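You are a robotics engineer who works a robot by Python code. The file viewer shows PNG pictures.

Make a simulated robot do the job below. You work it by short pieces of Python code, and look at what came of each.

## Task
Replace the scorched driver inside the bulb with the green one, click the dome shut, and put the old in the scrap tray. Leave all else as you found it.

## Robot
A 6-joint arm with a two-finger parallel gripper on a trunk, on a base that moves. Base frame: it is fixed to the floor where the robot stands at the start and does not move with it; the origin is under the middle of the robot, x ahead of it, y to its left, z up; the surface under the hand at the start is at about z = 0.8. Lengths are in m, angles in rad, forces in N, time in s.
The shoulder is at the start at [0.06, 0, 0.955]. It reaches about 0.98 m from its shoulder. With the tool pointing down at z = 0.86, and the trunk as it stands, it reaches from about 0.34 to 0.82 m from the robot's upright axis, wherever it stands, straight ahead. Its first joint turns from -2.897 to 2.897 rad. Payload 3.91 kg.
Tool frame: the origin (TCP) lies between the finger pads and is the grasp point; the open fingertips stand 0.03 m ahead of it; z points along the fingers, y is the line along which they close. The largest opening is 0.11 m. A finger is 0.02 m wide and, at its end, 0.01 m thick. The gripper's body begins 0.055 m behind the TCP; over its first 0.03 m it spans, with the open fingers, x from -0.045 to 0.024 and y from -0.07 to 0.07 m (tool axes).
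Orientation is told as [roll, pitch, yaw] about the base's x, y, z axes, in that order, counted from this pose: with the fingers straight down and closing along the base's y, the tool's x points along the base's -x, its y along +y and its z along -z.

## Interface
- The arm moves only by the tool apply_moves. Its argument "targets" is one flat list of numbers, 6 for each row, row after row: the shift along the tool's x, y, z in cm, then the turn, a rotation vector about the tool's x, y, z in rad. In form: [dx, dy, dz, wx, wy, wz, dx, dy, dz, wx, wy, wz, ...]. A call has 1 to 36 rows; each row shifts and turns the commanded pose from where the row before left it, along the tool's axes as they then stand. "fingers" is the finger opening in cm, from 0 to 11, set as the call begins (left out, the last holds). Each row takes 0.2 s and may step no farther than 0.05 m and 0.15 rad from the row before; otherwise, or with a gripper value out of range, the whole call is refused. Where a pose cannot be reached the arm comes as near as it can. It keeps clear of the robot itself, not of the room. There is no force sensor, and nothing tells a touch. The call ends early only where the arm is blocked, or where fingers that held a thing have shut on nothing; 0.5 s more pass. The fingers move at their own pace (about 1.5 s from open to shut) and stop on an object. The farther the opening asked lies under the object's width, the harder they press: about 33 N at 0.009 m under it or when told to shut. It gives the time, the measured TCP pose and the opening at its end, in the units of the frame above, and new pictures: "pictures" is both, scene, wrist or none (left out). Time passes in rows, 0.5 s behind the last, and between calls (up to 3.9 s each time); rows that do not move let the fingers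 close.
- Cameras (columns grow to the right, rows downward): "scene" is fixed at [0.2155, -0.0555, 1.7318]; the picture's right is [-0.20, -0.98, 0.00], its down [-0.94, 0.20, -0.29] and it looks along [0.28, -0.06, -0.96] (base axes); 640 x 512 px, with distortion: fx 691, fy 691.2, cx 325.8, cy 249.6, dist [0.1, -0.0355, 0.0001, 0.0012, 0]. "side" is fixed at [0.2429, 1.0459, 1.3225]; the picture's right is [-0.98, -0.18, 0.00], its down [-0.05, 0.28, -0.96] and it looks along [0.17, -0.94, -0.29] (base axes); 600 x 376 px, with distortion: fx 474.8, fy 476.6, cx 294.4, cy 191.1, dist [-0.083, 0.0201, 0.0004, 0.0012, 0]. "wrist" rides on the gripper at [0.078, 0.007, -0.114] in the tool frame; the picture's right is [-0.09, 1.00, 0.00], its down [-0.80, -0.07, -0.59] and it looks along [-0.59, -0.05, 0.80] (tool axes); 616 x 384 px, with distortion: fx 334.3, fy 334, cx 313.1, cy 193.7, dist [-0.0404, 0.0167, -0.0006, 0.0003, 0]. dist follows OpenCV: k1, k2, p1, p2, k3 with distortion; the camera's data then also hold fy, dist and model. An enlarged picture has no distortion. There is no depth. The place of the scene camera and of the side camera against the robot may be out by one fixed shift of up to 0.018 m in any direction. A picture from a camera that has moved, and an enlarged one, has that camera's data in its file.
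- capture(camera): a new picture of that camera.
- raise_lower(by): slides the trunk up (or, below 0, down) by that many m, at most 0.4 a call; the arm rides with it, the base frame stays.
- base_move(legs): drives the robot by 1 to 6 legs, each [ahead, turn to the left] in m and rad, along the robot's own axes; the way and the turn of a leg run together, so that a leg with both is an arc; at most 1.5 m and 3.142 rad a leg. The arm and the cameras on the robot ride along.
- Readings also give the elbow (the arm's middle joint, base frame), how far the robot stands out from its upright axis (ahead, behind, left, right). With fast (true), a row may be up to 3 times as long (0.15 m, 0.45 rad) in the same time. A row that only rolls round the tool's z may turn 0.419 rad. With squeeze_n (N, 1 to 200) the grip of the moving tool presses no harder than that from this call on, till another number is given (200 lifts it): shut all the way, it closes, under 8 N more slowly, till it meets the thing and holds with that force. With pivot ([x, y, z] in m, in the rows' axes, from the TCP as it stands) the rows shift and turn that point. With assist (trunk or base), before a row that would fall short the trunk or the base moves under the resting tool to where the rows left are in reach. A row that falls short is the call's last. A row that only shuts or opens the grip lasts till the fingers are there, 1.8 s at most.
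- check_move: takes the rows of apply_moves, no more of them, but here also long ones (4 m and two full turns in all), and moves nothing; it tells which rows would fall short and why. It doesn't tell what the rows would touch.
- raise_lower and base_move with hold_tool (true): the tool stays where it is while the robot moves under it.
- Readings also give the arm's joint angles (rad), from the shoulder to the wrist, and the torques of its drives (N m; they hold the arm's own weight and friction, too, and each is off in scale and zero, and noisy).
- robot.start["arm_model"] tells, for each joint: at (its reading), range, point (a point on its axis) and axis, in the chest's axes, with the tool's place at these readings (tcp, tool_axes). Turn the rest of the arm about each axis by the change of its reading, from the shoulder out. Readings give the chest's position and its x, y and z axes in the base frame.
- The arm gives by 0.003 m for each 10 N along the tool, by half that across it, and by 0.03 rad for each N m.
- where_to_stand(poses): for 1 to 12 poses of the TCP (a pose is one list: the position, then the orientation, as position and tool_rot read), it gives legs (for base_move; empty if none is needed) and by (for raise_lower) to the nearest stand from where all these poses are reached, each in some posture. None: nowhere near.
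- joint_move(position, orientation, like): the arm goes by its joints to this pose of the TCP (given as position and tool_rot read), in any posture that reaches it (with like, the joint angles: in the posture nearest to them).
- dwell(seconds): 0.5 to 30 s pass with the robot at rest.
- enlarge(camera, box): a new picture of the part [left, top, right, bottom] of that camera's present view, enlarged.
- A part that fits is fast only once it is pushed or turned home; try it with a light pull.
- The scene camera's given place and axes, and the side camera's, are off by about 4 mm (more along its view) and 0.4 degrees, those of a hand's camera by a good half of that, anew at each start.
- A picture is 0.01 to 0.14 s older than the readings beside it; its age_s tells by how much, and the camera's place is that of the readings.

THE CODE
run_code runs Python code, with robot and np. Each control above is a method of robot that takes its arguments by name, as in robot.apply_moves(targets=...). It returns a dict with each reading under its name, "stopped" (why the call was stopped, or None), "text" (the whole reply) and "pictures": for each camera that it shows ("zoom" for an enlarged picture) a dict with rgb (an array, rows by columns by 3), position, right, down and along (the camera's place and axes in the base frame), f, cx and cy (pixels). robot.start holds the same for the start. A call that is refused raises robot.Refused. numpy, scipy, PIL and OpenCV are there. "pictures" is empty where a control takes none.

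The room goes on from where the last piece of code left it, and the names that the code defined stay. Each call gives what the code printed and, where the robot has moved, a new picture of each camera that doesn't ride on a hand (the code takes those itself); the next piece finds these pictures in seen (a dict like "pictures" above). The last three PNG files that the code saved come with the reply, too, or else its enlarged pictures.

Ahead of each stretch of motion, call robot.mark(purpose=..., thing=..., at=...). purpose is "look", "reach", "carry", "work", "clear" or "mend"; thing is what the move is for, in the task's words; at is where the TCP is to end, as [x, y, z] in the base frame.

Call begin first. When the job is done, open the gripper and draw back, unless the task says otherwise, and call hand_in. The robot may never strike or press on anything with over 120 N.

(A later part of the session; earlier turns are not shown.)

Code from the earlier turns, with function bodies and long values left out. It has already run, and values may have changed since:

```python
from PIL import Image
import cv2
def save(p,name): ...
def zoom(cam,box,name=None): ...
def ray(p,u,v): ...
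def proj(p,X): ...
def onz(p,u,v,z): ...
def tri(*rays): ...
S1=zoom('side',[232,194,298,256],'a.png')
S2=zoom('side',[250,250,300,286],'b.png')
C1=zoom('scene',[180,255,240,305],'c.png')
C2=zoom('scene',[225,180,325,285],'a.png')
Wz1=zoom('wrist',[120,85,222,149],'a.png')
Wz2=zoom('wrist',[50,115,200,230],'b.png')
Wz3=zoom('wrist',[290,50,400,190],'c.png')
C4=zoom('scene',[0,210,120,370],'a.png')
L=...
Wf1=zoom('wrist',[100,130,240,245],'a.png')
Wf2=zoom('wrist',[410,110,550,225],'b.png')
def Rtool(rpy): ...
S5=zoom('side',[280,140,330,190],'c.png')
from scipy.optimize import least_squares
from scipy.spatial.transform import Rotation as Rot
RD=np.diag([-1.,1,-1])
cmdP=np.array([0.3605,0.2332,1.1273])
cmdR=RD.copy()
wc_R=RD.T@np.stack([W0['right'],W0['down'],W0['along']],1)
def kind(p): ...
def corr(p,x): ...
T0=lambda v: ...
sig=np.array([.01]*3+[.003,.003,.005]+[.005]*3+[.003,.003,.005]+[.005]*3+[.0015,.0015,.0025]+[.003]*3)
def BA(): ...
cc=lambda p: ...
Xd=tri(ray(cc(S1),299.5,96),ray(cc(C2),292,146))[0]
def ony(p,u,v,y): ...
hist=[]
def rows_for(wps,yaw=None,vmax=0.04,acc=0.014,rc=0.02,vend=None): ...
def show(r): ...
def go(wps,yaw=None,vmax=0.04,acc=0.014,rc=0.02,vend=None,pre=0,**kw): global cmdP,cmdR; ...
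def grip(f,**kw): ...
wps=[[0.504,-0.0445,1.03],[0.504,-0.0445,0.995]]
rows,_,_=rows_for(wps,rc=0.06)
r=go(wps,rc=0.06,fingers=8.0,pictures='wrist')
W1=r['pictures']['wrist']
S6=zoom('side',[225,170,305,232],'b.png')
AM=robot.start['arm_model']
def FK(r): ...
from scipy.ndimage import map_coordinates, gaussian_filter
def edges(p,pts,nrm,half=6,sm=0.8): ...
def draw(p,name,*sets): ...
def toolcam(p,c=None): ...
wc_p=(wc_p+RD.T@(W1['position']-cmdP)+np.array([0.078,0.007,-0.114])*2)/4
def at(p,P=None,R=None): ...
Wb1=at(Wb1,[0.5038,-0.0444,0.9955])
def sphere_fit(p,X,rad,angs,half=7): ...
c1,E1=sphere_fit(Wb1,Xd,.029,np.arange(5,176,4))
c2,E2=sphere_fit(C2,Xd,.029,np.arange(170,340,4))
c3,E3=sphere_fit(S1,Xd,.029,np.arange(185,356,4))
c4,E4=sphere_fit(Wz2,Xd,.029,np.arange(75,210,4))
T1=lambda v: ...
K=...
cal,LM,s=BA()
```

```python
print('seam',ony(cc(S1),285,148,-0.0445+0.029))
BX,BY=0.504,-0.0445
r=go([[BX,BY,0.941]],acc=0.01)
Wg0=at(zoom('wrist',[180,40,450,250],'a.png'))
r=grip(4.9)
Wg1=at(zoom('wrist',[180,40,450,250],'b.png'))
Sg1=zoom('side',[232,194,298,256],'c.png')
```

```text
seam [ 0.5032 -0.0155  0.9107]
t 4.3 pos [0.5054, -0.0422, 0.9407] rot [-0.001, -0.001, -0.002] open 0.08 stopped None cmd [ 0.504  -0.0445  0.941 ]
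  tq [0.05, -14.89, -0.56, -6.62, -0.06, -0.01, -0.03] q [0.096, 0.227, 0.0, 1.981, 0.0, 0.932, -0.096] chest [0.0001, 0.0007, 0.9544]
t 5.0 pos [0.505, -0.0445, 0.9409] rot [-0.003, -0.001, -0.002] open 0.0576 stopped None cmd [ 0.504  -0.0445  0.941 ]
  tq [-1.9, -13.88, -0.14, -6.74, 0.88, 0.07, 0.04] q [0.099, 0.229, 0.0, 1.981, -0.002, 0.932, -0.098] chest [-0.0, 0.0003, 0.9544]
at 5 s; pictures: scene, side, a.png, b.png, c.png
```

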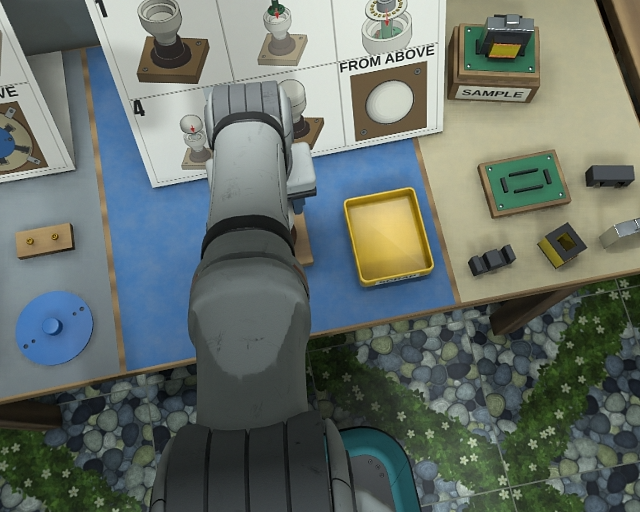

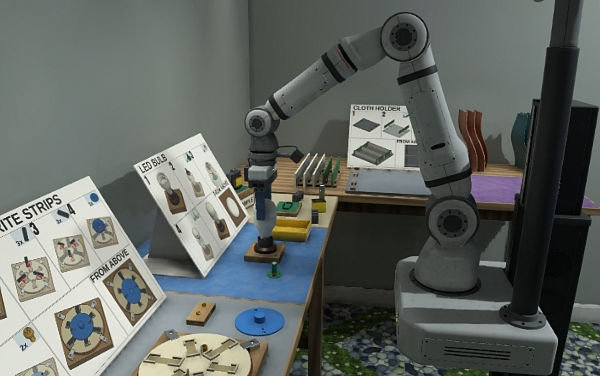

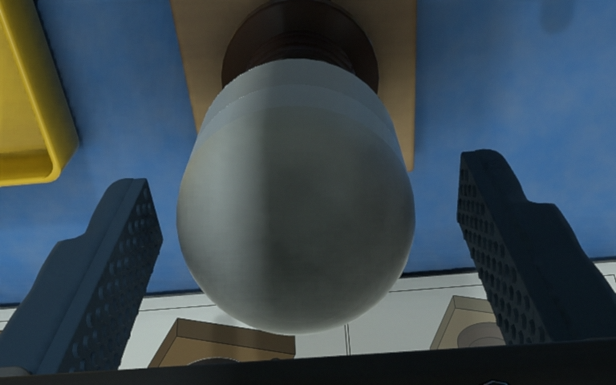

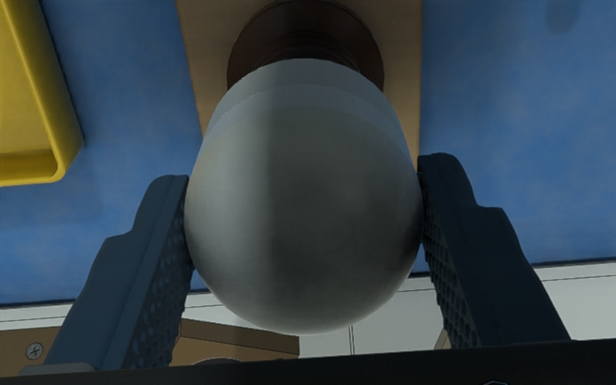

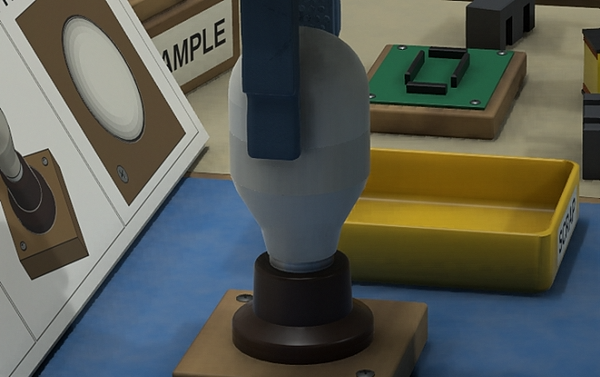

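```python
robot.mark(purpose='work',thing='dome',at=[BX,BY,0.986])
r=go([[BX,BY,0.986]],acc=0.003,vend=0.01,vmax=0.015)
Wg2=at(zoom('wrist',[180,0,450,210],'a.png'))
Sg2=zoom('side',[225,175,305,245],'b.png')
```

```text
t 6.9 pos [0.5054, -0.0426, 0.9851] rot [-0.001, -0.001, -0.002] open 0.0568 stopped None cmd [ 0.504  -0.0445  0.986 ]
  tq [-0.01, -13.57, -0.39, -6.97, -0.1, 0.02, -0.03] q [0.098, 0.175, 0.0, 1.916, 0.0, 1.051, -0.096] chest [-0.0, 0.0007, 0.9544]
at 7 s; pictures: scene, side, a.png, b.png
```

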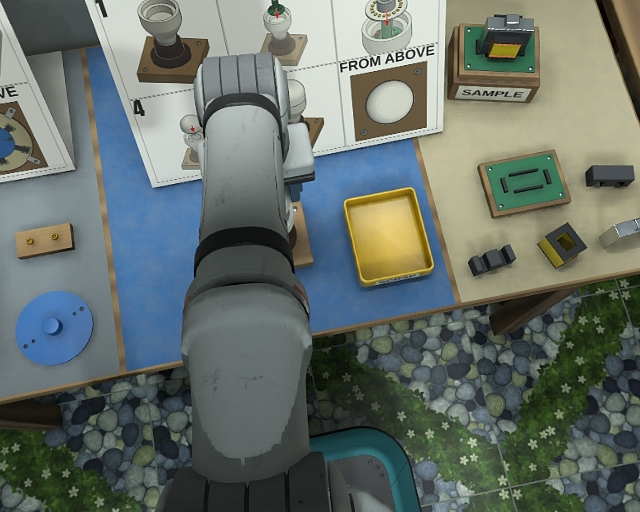

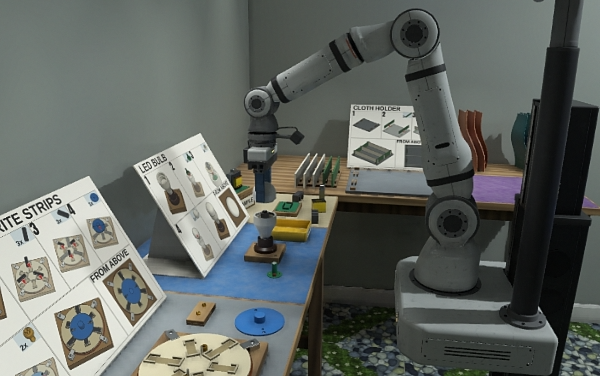

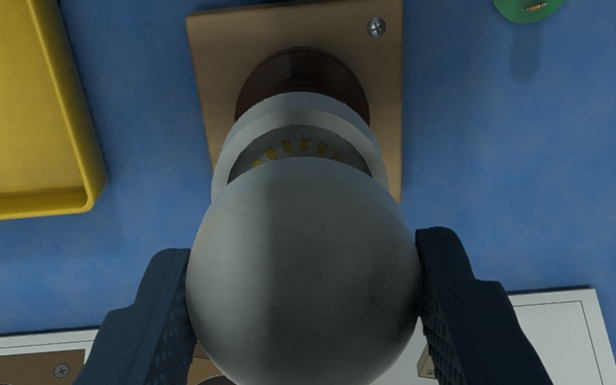

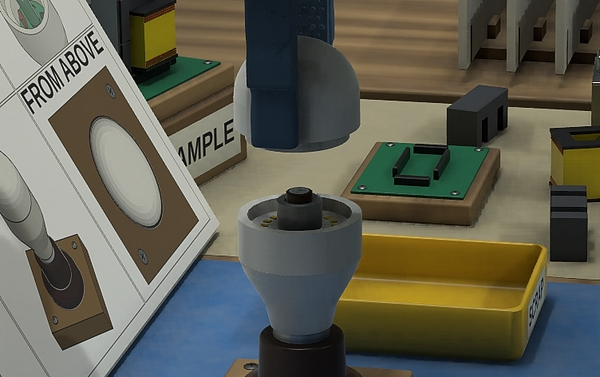

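```python
Sg3=zoom('side',[235,190,295,228],'a.png')
def circ(c,rad,angs):
    a=np.radians(angs); return np.array(c)+rad*np.stack([np.cos(a),np.sin(a),0*a],1)
A=np.arange(0,360,10)
cD,E=sphere_fit(Wg0,np.array([BX,BY-.002,0.9221]),.029,np.arange(5,176,4),half=10)
print('dome in Wg0 (cmd frame)',onz(cc(Wg0),*cD,0.9225))
cD,E=sphere_fit(Wg1,np.array([BX,BY-.001,0.9221]),.029,np.arange(15,166,4),half=10)
print('dome in Wg1 (cmd frame)',onz(cc(Wg1),*cD,0.9225))
for c,r_ in hist: print(c,np.array(r_['position'])-c,FK(r_)[0]-c,FK(r_)[1])
q=cc(Sg3)
draw(Sg3,'b.png',proj(q,circ([BX,BY,.9107],.029,A)),proj(q,circ([BX,BY,.9557],.029,A)),proj(q,circ([BX,BY,.9497],.0245,A)))
```

```text
rms 0.9983182264130352 radius 0.02928023450736026
dome in Wg0 (cmd frame) [ 0.5024 -0.0468  0.9225]
rms 0.8723196723747236 radius 0.029553572825207795
dome in Wg1 (cmd frame) [ 0.5022 -0.0449  0.9225]
[ 0.504  -0.0445  0.995 ] [-0.0005 -0.0003  0.0011] [-0.0004  0.0001  0.0004] [0.0001 0.0014 0.    ]
[ 0.504  -0.0445  0.941 ] [ 0.0014  0.0023 -0.0003] [ 0.0011  0.0023 -0.    ] [-0.0003 -0.0015  0.    ]
[ 0.504  -0.0445  0.941 ] [ 0.001   0.     -0.0001] [ 0.0008  0.0002 -0.0009] [-0.0012  0.0006  0.0002]
[ 0.504  -0.0445  0.986 ] [ 0.0014  0.0019 -0.0009] [ 0.0005  0.0014 -0.0003] [-0.0001  0.0004 -0.002 ]
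at 7 s; pictures: a.png, b.png
```

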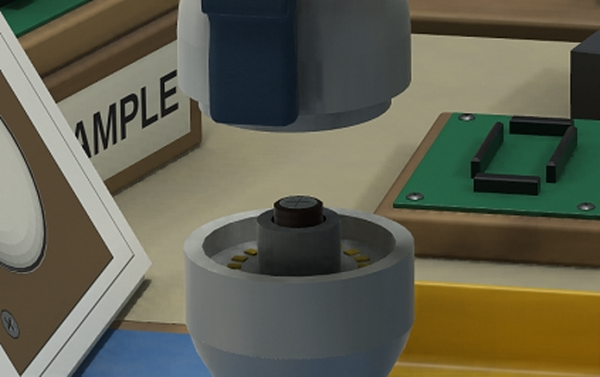

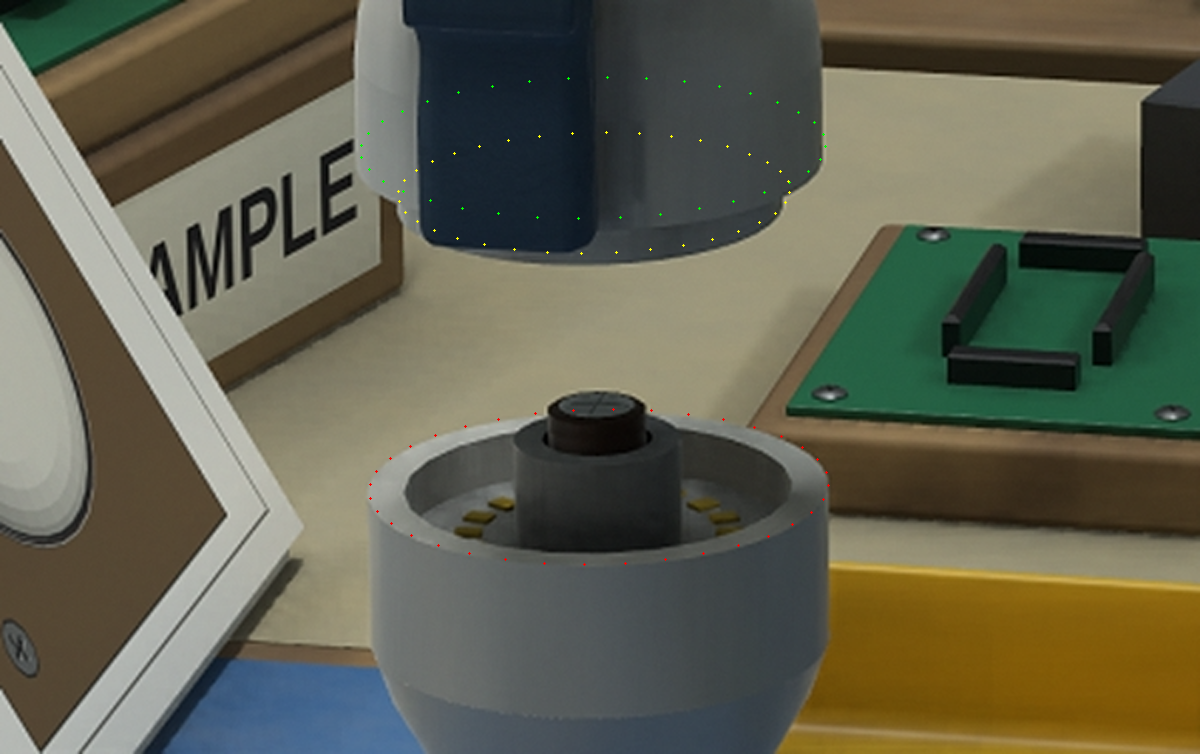

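```python
DP=np.array([0.524,0.118,0.8355])
robot.mark(purpose='carry',thing='dome',at=DP.tolist())
r=go([[DP[0],DP[1],0.975],DP],rc=0.08,vend=0.007)
print(np.array(r['position'])-cmdP,FK(r)[0]-cmdP)
Wd1=zoom('wrist',[180,40,450,250],'a.png'); print(Wd1['position']-cmdR@wc_p-cmdP)
uv=proj(dict(cc(seen['side'])),DP-[0,0,.02]); print(uv)
Sd1=zoom('side',[int(uv[0]-40),int(uv[1]-25),int(uv[0]+40),int(uv[1]+25)],'b.png')
Cb=zoom('scene',[235,185,305,245],'c.png')
```

```text
t 9.6 pos [0.5255, 0.118, 0.8355] rot [-0.001, -0.001, -0.002] open 0.0568 stopped None cmd [0.524  0.118  0.8355]
  tq [0.68, -16.9, -0.24, -4.95, -0.2, -0.21, -0.03] q [-0.25, 0.454, 0.0, 1.981, 0.0, 0.709, 0.25] chest [-0.0001, 0.0007, 0.9545]
[0.0015 0.     0.    ] [-0.0011  0.0009  0.0002]
[-0.0003  0.0009 -0.0006]
[240.0151 277.5998]
at 10 s; pictures: scene, side, a.png, b.png, c.png
```

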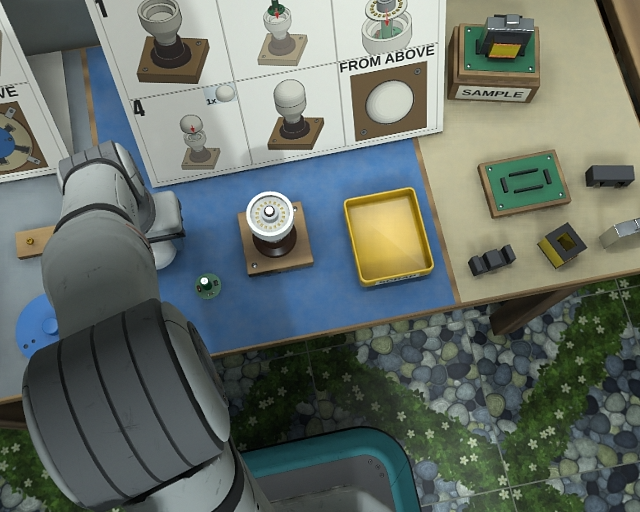

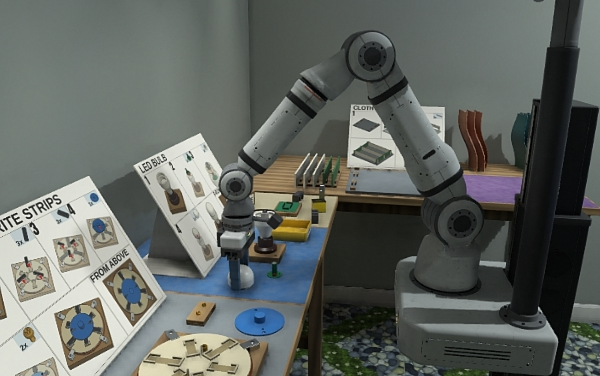

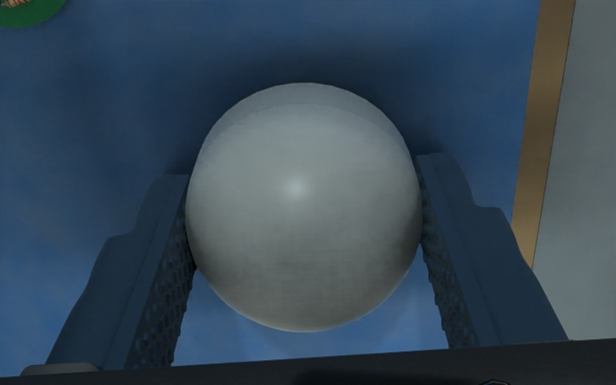

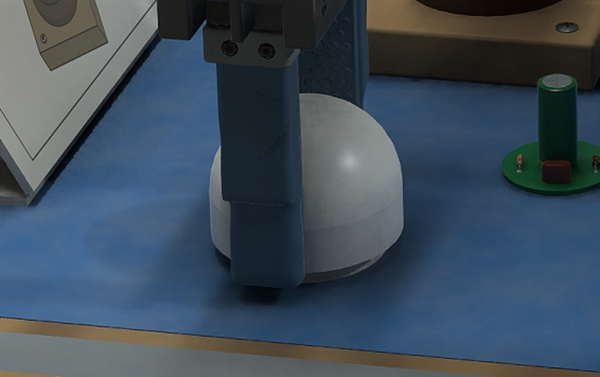

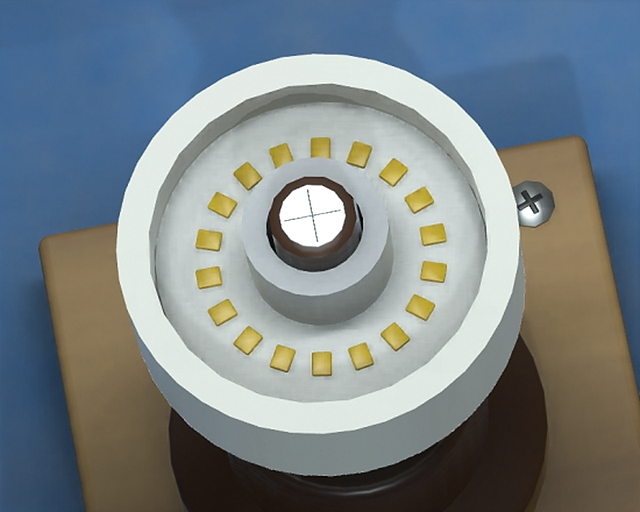

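```python
def circle_fit(views,c,rad,free='xyzr',half=4,name=None,q_is_cal=False):
    """views: (picture, angles). horizontal circle fitted to image edges"""
    x=np.r_[c,rad].astype(float); idx=['xyzr'.index(k) for k in free]
    for it in range(3):
        obs=[]
        for p,angs in views:
            q=p if q_is_cal else cc(p); angs=np.array(angs,float)
            pts=proj(q,circ(x[:3],x[3],angs)); t=proj(q,circ(x[:3],x[3],angs+.5))-pts
            n=np.stack([t[:,1],-t[:,0]],1); n/=np.linalg.norm(n,axis=1)[:,None]
            E,st=edges(p,pts,n,half if it==0 else 2.5); obs.append((q,angs,E,n))
        def rs(v):
            y=x.copy(); y[idx]=v
            return np.concatenate([((proj(q,circ(y[:3],y[3],a))-E)*n).sum(1) for q,a,E,n in obs])
        s=least_squares(rs,x[idx],loss='soft_l1',f_scale=.5,x_scale=.001); x[idx]=s.x
    print(name,np.round(x*1000,2),'rms',round(float(np.std(s.fun)),2))
    return x,[o[2] for o in obs]
print('old cap top',tri(ray(cc(Cb),313,215),ray(cc(Sg3),298,202)))
rim,E1=circle_fit([(Cb,A),(Sg3,np.arange(20,160,8))],[BX,BY,.9107],.029,name='rim out')
rin,E2=circle_fit([(Cb,A),(Sg3,A)],[BX,BY,.9107],.0245,name='rim in')
col,E3=circle_fit([(Cb,A),(Sg3,np.arange(0,180,8))],[BX,BY,.917],.0105,name='collar top')
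print('collar base',onz(cc(Cb),330,323,.904),onz(cc(Cb),330,323,.902))
draw(Cb,'a.png',E1[0],E2[0],E3[0],proj(cc(Cb),circ([col[0],col[1],.903],col[3],A)));draw(Sg3,'b.png',E1[1],E2[1],E3[1],proj(cc(Sg3),circ([col[0],col[1],.9035],.0165,A)))
gd,E=circle_fit([(C1,A),(Wz1,np.arange(20,280,8)),(S2,np.r_[np.arange(190,245,6),np.arange(315,350,6)])],[.458,.0572,.801],.018,name='green disc')
gc,E=circle_fit([(C1,A)],LM['cap'],.0062,free='xyr',name='green cap')
zoom('scene',[110,170,230,290],'c.png');
```

```text
old cap top (array([ 0.5039, -0.0446,  0.9214]), [np.float64(0.00031682532998832894), np.float64(0.00031682532998842305)])
rim out [503.48 -44.42 910.46  29.02] rms 0.6
rim in [503.54 -44.41 910.4   24.35] rms 0.9
collar top [503.5  -44.43 917.05  10.52] rms 0.69
collar base [ 0.4932 -0.0439  0.904 ] [ 0.4939 -0.0439  0.902 ]
green disc [458.16  57.19 800.33  17.98] rms 0.43
green cap [457.95  57.13 829.46   6.19] rms 0.52
at 10 s; pictures: a.png, b.png, c.png
```

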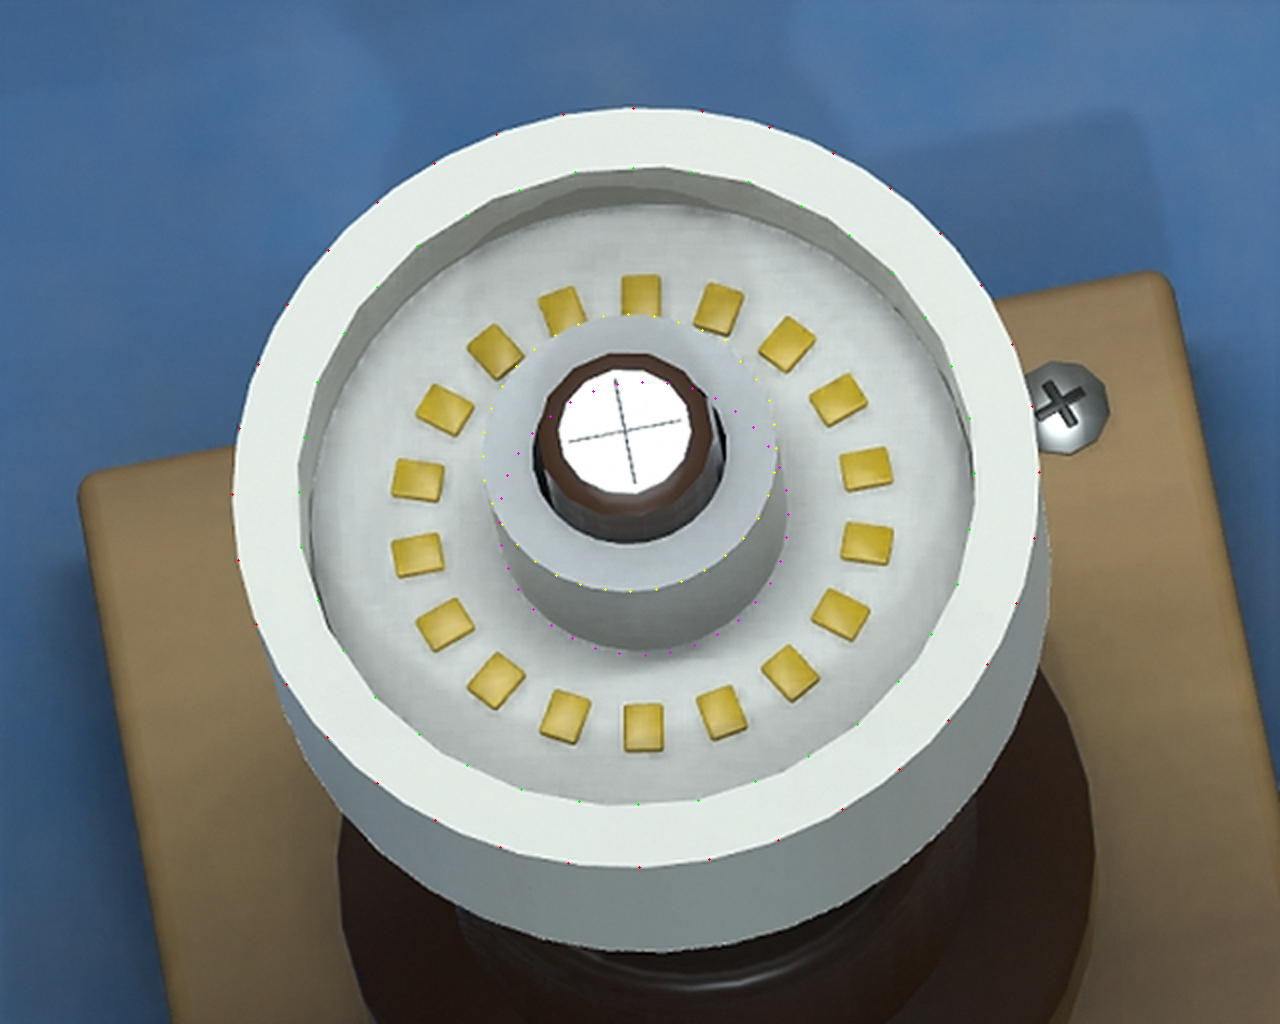

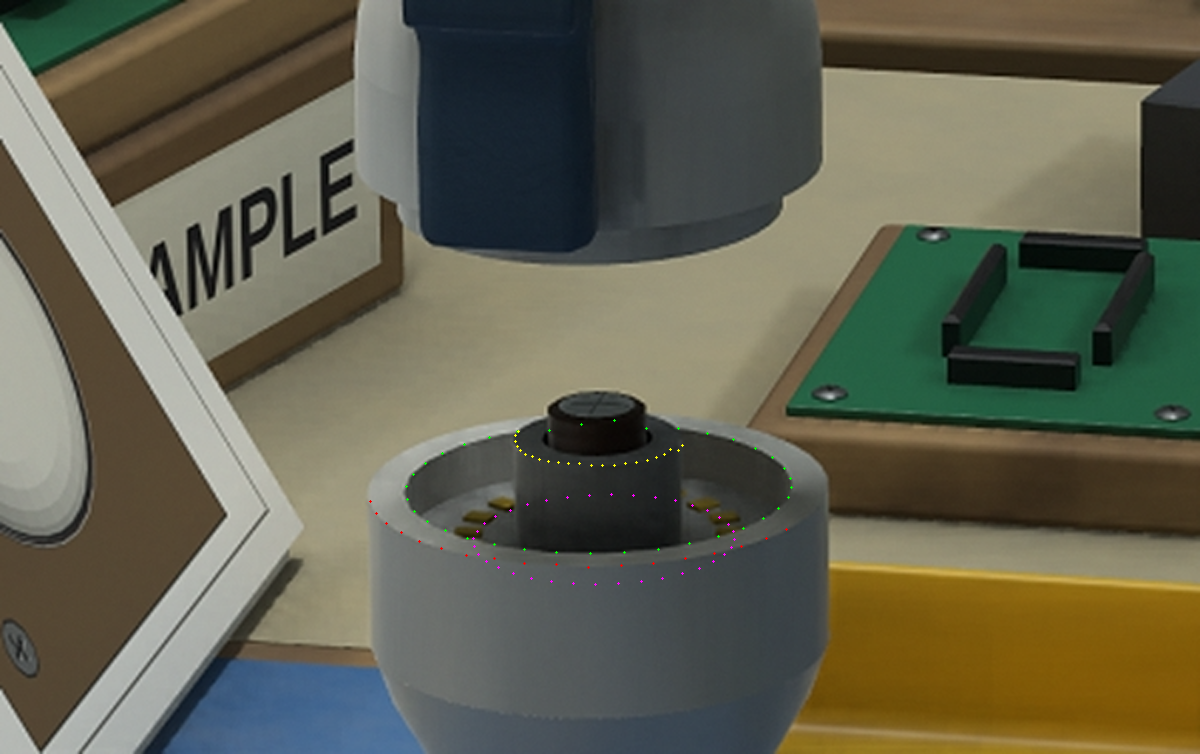

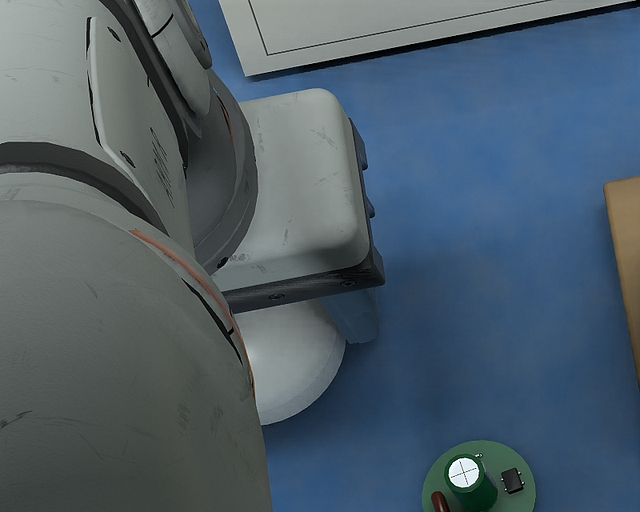

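```python
BX,BY=0.5035,-0.0444
def est(r,p):
    a=np.array(r['position']); b=FK(r)[0]; c=p['position']-cmdR@wc_p
    print('  err mm: read',np.round((a-cmdP)*1e3,1),'fk',np.round((b-cmdP)*1e3,1),'cam',np.round((c-cmdP)*1e3,1))
    return (a+b+c)/3
robot.mark(purpose='clear',thing='dome',at=[DP[0],DP[1],0.90])
r=go([[DP[0],DP[1],0.90]],pre=1,fingers=7.4,vend=0.025)
robot.mark(purpose='reach',thing='LED plate',at=[BX,BY,0.9418])
r=go([[DP[0]-.004,DP[1]-.03,0.975],[BX,BY,0.975],[BX,BY,0.957]],rc=0.06,vend=0.007,fingers=3.4)
p=zoom('wrist',[230,60,400,200],'a.png'); Pe=est(r,p); Wl0=at(p,Pe)
Sl0=zoom('side',[235,190,295,228],'b.png')
rin,E=circle_fit([(Wl0,np.arange(125,236,5))],[BX,BY,.9104],.02435,free='xy',name='rim in',half=10)
col,E2=circle_fit([(Wl0,np.arange(125,236,5))],[rin[0],rin[1],.917],.0105,free='xy',name='collar',half=4)
draw(Wl0,'a.png',E[0],E2[0])
```

```text
t 11.5 pos [0.5242, 0.12, 0.8994] rot [-0.001, -0.001, -0.002] open 0.0742 stopped None cmd [0.524 0.118 0.9  ]
  tq [0.43, -17.27, -0.24, -6.26, -0.01, 0.1, -0.06] q [-0.253, 0.354, 0.0, 1.925, 0.0, 0.862, 0.253] chest [0.0001, 0.0007, 0.9544]
t 13.9 pos [0.5039, -0.0442, 0.9548] rot [-0.001, -0.001, -0.002] open 0.0342 stopped None cmd [ 0.5035 -0.0444  0.957 ]
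  tq [-0.29, -14.26, -0.23, -6.89, -0.14, 0.06, 0.02] q [0.099, 0.209, 0.0, 1.96, 0.0, 0.972, -0.098] chest [0.0001, 0.0006, 0.9544]
  err mm: read [ 0.4  0.2 -2.2] fk [ 1.5  0.7 -1.2] cam [ 1.   1.1 -2.5]
rim in [502.9  -44.46 910.4   24.35] rms 0.52
collar [502.7  -44.49 917.    10.5 ] rms 0.19
at 14 s; pictures: scene, side, b.png, a.png
```

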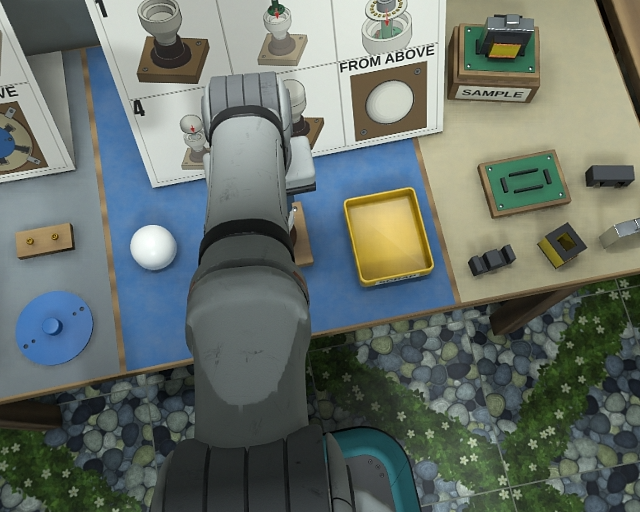

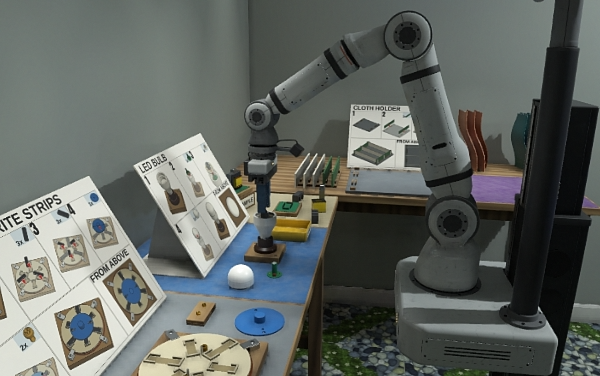

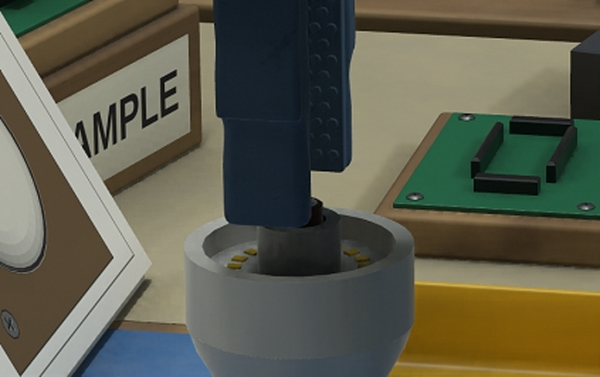

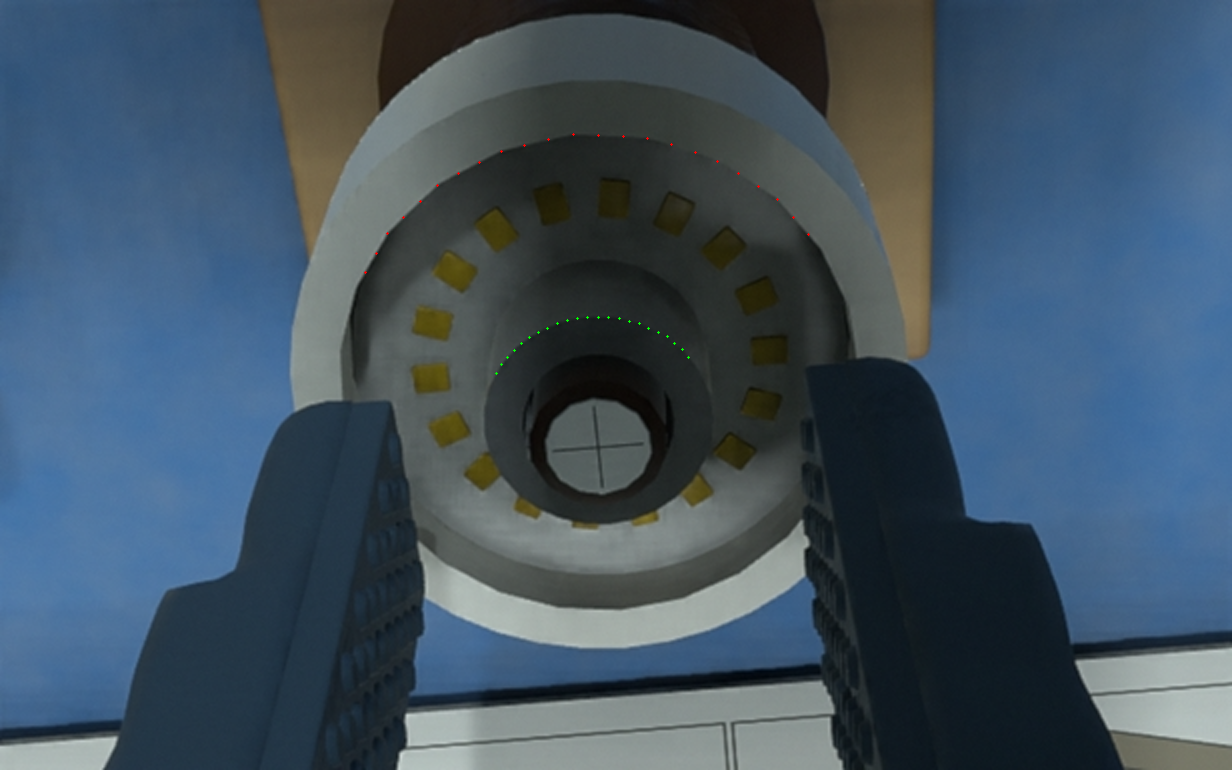

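```python
def rim_rel(p,P,angs_in,angs_out,name=None):
    """true TCP position from the housing rim seen in the wrist picture"""
    q=at(p,P)
    x,E=circle_fit([(q,angs_in)],[BX,BY,.9104],.02435,free='xyz',name='rim in',half=7)
    x2,E2=circle_fit([(q,angs_out)],x[:3],.02902,free='xyz',name='rim out',half=3)
    if name: draw(p,name,E[0],E2[0])
    Pt=np.array(P)+[BX,BY,.9104]-(x[:3]+x2[:3])/2; print('TCP by rim',np.round(Pt*1e3,2)); return Pt
Pt=rim_rel(Wl0,Pe,np.r_[np.arange(100,265,5),np.arange(-45,46,5)],np.r_[np.arange(100,265,5),np.arange(-35,36,5)],'a.png')
q=cc(Sl0)
for dx,dy in((.01,.0171),(-.01,.0171),(.01,.0271),(-.01,.0271),(-.01,-.0171),(-.01,-.0271)): print(dx,dy,proj(q,Pe+[dx,dy,-.03]))
print('cap',onz(cc(Wl0),299,223,.9214),tri(ray(cc(Wl0),299,223),ray(cc(Cb),313,215),ray(cc(Sg3),298,202)))
for dy in (-.0171,.0171): print(proj(cc(Wl0),Pe+[-.01,dy,-.03]),proj(cc(Wl0),Pe+[.01,dy,-.03]))
p=robot.capture(camera='wrist')['pictures']['wrist']; print(p['position']-cmdR@wc_p-cmdP)
Cd=zoom('scene',[115,215,195,280],'b.png')
```

```text
rim in [503.51 -44.59 908.48  24.35] rms 0.41
rim out [503.38 -44.58 908.81  29.02] rms 0.48
TCP by rim [504.54 -43.55 956.77]
0.01 0.0171 [240.4101 209.1813]
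-0.01 0.0171 [318.6989 214.0202]
0.01 0.0271 [230.4562 222.369 ]
-0.01 0.0271 [309.3519 227.2853]
-0.01 -0.0171 [349.5585 170.2253]
-0.01 -0.0271 [358.2717 157.8598]
cap [ 0.5025 -0.0444  0.9214] (array([ 0.5036, -0.0445,  0.9212]), [np.float64(0.0008069586555987414), np.float64(0.00012199808284641878), np.float64(0.0007197085415326925)])
[198.3423 198.3901] [215.6117 297.9078]
[400.1335 181.8303] [403.0576 283.6804]
[ 0.001   0.0011 -0.0025]
at 14 s; pictures: a.png, b.png
```

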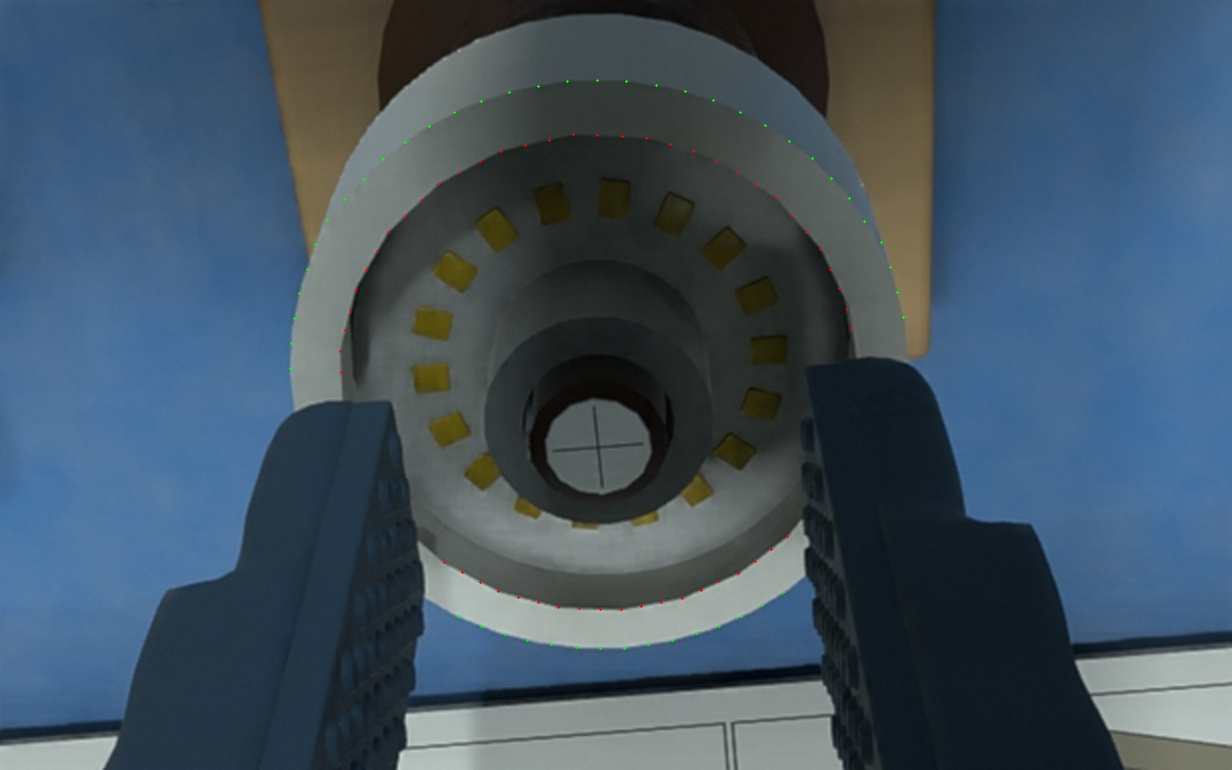

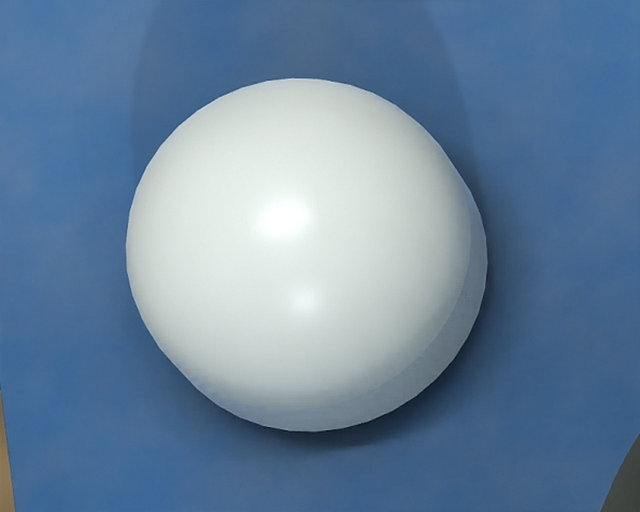

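```python
def leds(p,amin):
    im=p['rgb'].astype(float); m=((im[...,0]-im[...,2])/(im[...,0]+im[...,2]+1)>0.22)&(im[...,1]>0.72*im[...,0])&(im[...,0]>35)
    n,lab,st,ce=cv2.connectedComponentsWithStats(m.astype(np.uint8))
    out=[]
    for i in range(1,n):
        X=onz(cc(p),*ce[i],.904); rr=np.hypot(X[0]-BX,X[1]-BY)
        if st[i,4]>amin and .013<rr<.020: out.append((np.degrees(np.arctan2(X[1]-BY,X[0]-BX))%360,ce[i],st[i,4]))
    return sorted(out,key=lambda a:a[0])
la,lb=leds(Cb,330),leds(Wl0,190)
print([(int(a),n) for a,_,n in la]);print([(int(a),n) for a,_,n in lb])
for a,c,_ in lb:
    for a2,c2_,_ in la:
        if abs(a-a2)<8: L['led%d'%a2]=[(Wl0,*c),(Cb,*c2_)]
L['old']=[(Wl0,299,223),(Cb,312.5,215),(Sg3,298,202)]
stops={0:np.array([0.3604,0.2334,1.1273]),1:np.array([0.5035,-0.0443,0.9959]),7:Pe.copy()}
wst={id(p):0 for p in (Wz1,Wz2,Wz3,Wf1,Wf2)}; wst[id(Wb1)]=1; wst[id(Wl0)]=7
# finger features: picture, stop, x(tool), side, half gap, extra, u, v, sigma
F=[(Wf1,0,.01,-1,.055,0,395,33,1.5),(Wf1,0,-.01,-1,.055,0,434,144,2),(Wf2,0,.01,1,.055,0,147,35,1.5),(Wf2,0,-.01,1,.055,0,130,155,2),
(S5,0,0,1,.055,.008,253,319,3),(S5,0,.01,-1,.055,0,371,195,3),(C4,0,0,-1,.055,.008,164,403,4),
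(Wb1,1,.01,-1,.04,0,109,310,1),(Wb1,1,.01,1,.04,0,497,278,1),(S6,1,0,1,.04,.008,267.5,181,1.5),(S6,1,.01,-1,.04,0,342,116,2),
(Wl0,7,.01,-1,.0171,0,195.5,201,1),(Wl0,7,.01,1,.0171,0,403.5,183.5,1),(Sl0,7,0,1,.0171,.008,267,224.5,1.5),(Sl0,7,.01,-1,.0171,0,343.5,171.5,1.5)]
def BA2():
    names=list(L); X0=np.concatenate([tri(*[ray(cc(a[0]),a[1],a[2]) for a in L[k]])[0] for k in names]); sk=list(stops); n0=22+3*len(sk)
    def res(x):
        r=[x[:21]/sig,[(x[21]-.0005)/.0004],x[22:n0]/.0006]
        SP={k:stops[k]+x[22+3*i:25+3*i] for i,k in enumerate(sk)}; cache={}
        def cam(p):
            if id(p) not in cache: cache[id(p)]=corr(at(p,SP[wst[id(p)]],RD) if id(p) in wst else p,x)
            return cache[id(p)]
        for j,k in enumerate(names):
            X=x[n0+3*j:n0+3+3*j]
            for p,u,v in L[k]:
                s=np.hypot(0.7,0.0001*p['f']/np.linalg.norm(X-p['position']))
                r.append((proj(cam(p),X)-[u,v])/s)
        for p,k,tx,sd,h,ex,u,v,s in F: r.append((proj(cam(p),SP[k]+RD@[tx,sd*(h+x[21]+ex),.03])-[u,v])/s)
        return np.concatenate(r)
    s=least_squares(res,np.concatenate([cal,[.0005],np.zeros(3*len(sk)),X0]),x_scale=0.001)
    print('cost',s.cost,len(s.fun)-len(s.x)); print(s.x[:21].reshape(-1,3),s.x[21],s.x[22:n0].reshape(-1,3)); print(np.round(s.fun[-2*len(F):].reshape(-1,2).T,1))
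    return s.x[:21],{k:s.x[n0+3*j:n0+3+3*j] for j,k in enumerate(names)},s
cal,LM,s=BA2()
for k in ('cap','old','dome','screw'): print(k,LM[k])
rim,E1=circle_fit([(Cb,A),(Sg3,np.arange(20,160,8))],[LM['old'][0],LM['old'][1],LM['old'][2]-.011],.029,name='rim out',half=7)
rin,E2=circle_fit([(Cb,A),(Sg3,A)],rim[:3],.0245,name='rim in')
```

```text
[(9, np.int32(364)), (29, np.int32(446)), (49, np.int32(456)), (69, np.int32(457)), (89, np.int32(454)), (109, np.int32(461)), (129, np.int32(465)), (149, np.int32(464)), (170, np.int32(470)), (190, np.int32(457)), (210, np.int32(455)), (230, np.int32(462)), (250, np.int32(461)), (270, np.int32(454)), (290, np.int32(456)), (310, np.int32(457)), (329, np.int32(450)), (349, np.int32(358))]
[(132, np.int32(240)), (208, np.int32(283)), (228, np.int32(269)), (247, np.int32(250)), (267, np.int32(238)), (287, np.int32(229))]
cost 15.559791970886598 64
[[-0.0072  0.0039 -0.0111]
 [-0.0003  0.0016  0.0061]
 [ 0.0006  0.0024 -0.0018]
 [-0.0002 -0.0016 -0.0007]
 [-0.0025  0.0044 -0.0017]
 [ 0.     -0.0005  0.0005]
 [-0.0008 -0.0018  0.0004]] 0.0008908465633515546 [[-0.0001  0.      0.    ]
 [-0.0001 -0.0002 -0.0002]
 [ 0.0002  0.0001  0.0002]]
[[ 0.4  0.  -0.7 -0.2 -0.2 -0.4 -0.9  0.5 -0.1 -0.7 -0.3 -0.6  0.4 -1.5
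   0.4]
 [-0.7  1.7 -0.5  1.7 -0.1 -0.5  0.3 -0.2 -0.2 -0.7  0.4 -0.9 -0.7  0.1
  -0.7]]
cap [0.4569 0.0575 0.8302]
old [ 0.5025 -0.0443  0.922 ]
dome [ 0.5028 -0.0444  0.9229]
screw [ 0.4684 -0.01    0.8176]
rim out [502.37 -44.3  911.07  29.02] rms 0.44
rim in [502.41 -44.31 911.05  24.35] rms 0.7
at 14 s; pictures: none, as the robot has not moved
```

```python
BX,BY,BZ=0.5024,-0.0443,0.9111
def rim_rel(p,P,angs_in,angs_out,name=None,free='xyz'):
    q=at(p,P)
    x,E=circle_fit([(q,angs_in)],[BX,BY,BZ],.02435,free=free,name='rim in',half=7)
    x2,E2=circle_fit([(q,angs_out)],x[:3],.02902,free=free,name='rim out',half=3)
    if name: draw(p,name,E[0],E2[0])
    Pt=np.array(P)+[BX,BY,BZ]-(x[:3]+x2[:3])/2; print('TCP by rim',np.round(Pt*1e3,2)); return Pt
Pt=rim_rel(Wl0,Pe,np.r_[np.arange(100,265,5),np.arange(-45,46,5)],np.r_[np.arange(100,265,5),np.arange(-35,36,5)])
off=Pt-cmdP; print(off)
r=go([np.array([BX,BY,0.9421])-off],acc=0.005)
p=zoom('wrist',[230,60,400,200]); Pe=est(r,p); Wl1=at(p,Pe)
Sl1=zoom('side',[235,190,295,228],'b.png')
Pt=rim_rel(Wl1,Pe,np.r_[np.arange(120,240,5),np.arange(-35,36,5)],np.r_[np.arange(120,240,5),np.arange(-25,26,5)],'a.png')
```

```text
rim in [502.27 -44.46 910.52  24.35] rms 0.4
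rim out [502.14 -44.46 910.85  29.02] rms 0.49
TCP by rim [504.68 -43.58 955.42]
[ 0.0012  0.0008 -0.0016]
t 15.0 pos [0.5021, -0.0451, 0.9426] rot [-0.001, -0.001, -0.002] open 0.0342 stopped None cmd [ 0.5012 -0.0451  0.9437]
  tq [0.5, -13.79, -0.12, -6.41, -0.02, -0.07, -0.07] q [0.101, 0.22, 0.0, 1.986, 0.0, 0.935, -0.099] chest [0.0001, 0.0006, 0.9544]
  err mm: read [ 0.9  0.  -1.1] fk [ 1.2  0.8 -1.2] cam [ 1.2  1.2 -2.1]
rim in [502.59 -44.5  910.66  24.35] rms 0.41
rim out [502.48 -44.54 910.97  29.02] rms 0.36
TCP by rim [502.17 -44.22 942.5 ]
at 15 s; pictures: scene, side, b.png, a.png
```

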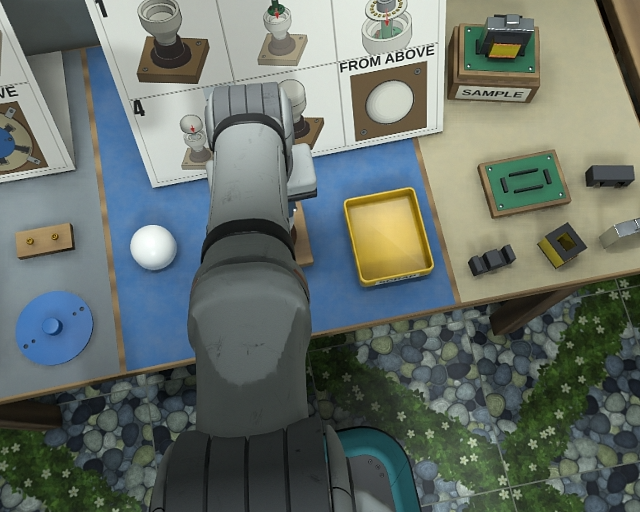

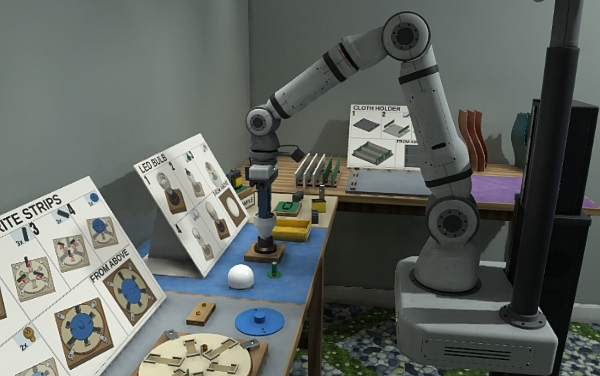

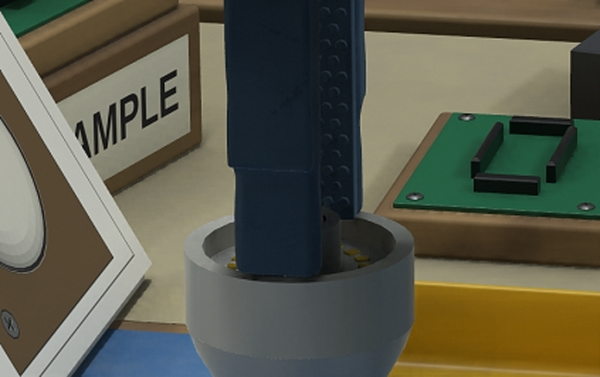

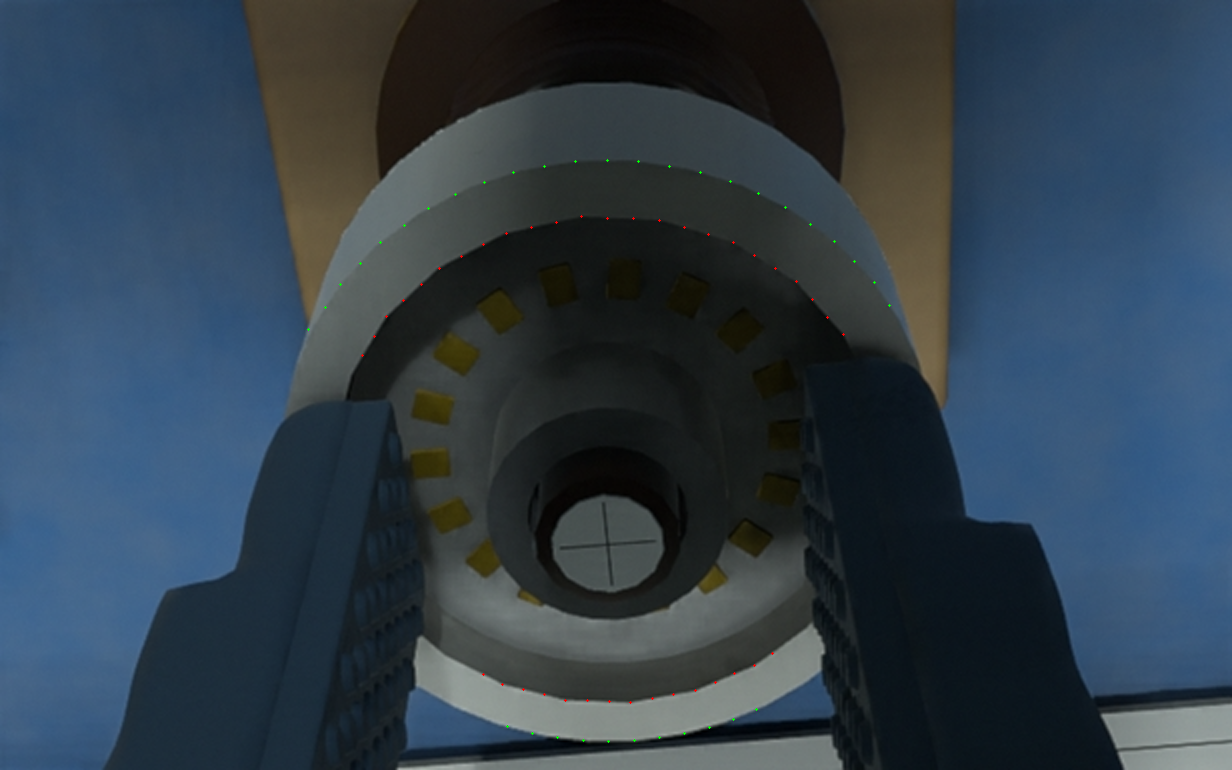

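```python
r=grip(1.2)
Wl2=at(zoom('wrist',[230,60,400,200]),Pt); PL_grip=Pt.copy()
robot.mark(purpose='work',thing='LED plate',at=[BX,BY,0.978])
r=go([cmdP+[0,0,0.036]],acc=0.003,vend=0.01,vmax=0.015)
p=zoom('wrist',[230,60,400,200],'a.png'); Pe=est(r,p); Wl3=at(p,Pe)
Sl3=zoom('side',[235,190,295,228],'b.png')
```

```text
t 16.3 pos [0.5024, -0.0452, 0.9429] rot [-0.001, -0.001, -0.002] open 0.0196 stopped None cmd [ 0.5012 -0.0451  0.9437]
  tq [0.33, -13.62, -0.13, -6.73, -0.03, -0.07, -0.04] q [0.101, 0.22, 0.0, 1.984, 0.0, 0.937, -0.099] chest [-0.0, 0.0006, 0.9544]
t 17.9 pos [0.5017, -0.0457, 0.9799] rot [-0.001, -0.001, -0.002] open 0.0196 stopped None cmd [ 0.5012 -0.0451  0.9797]
  tq [-0.52, -14.05, -0.22, -7.29, 0.02, 0.08, 0.02] q [0.103, 0.175, 0.0, 1.936, 0.0, 1.031, -0.101] chest [-0.0001, 0.0006, 0.9544]
  err mm: read [ 0.5 -0.6  0.2] fk [-0.1  0.1 -0.7] cam [ 0.2 -0.  -2. ]
at 18 s; pictures: scene, side, a.png, b.png
```

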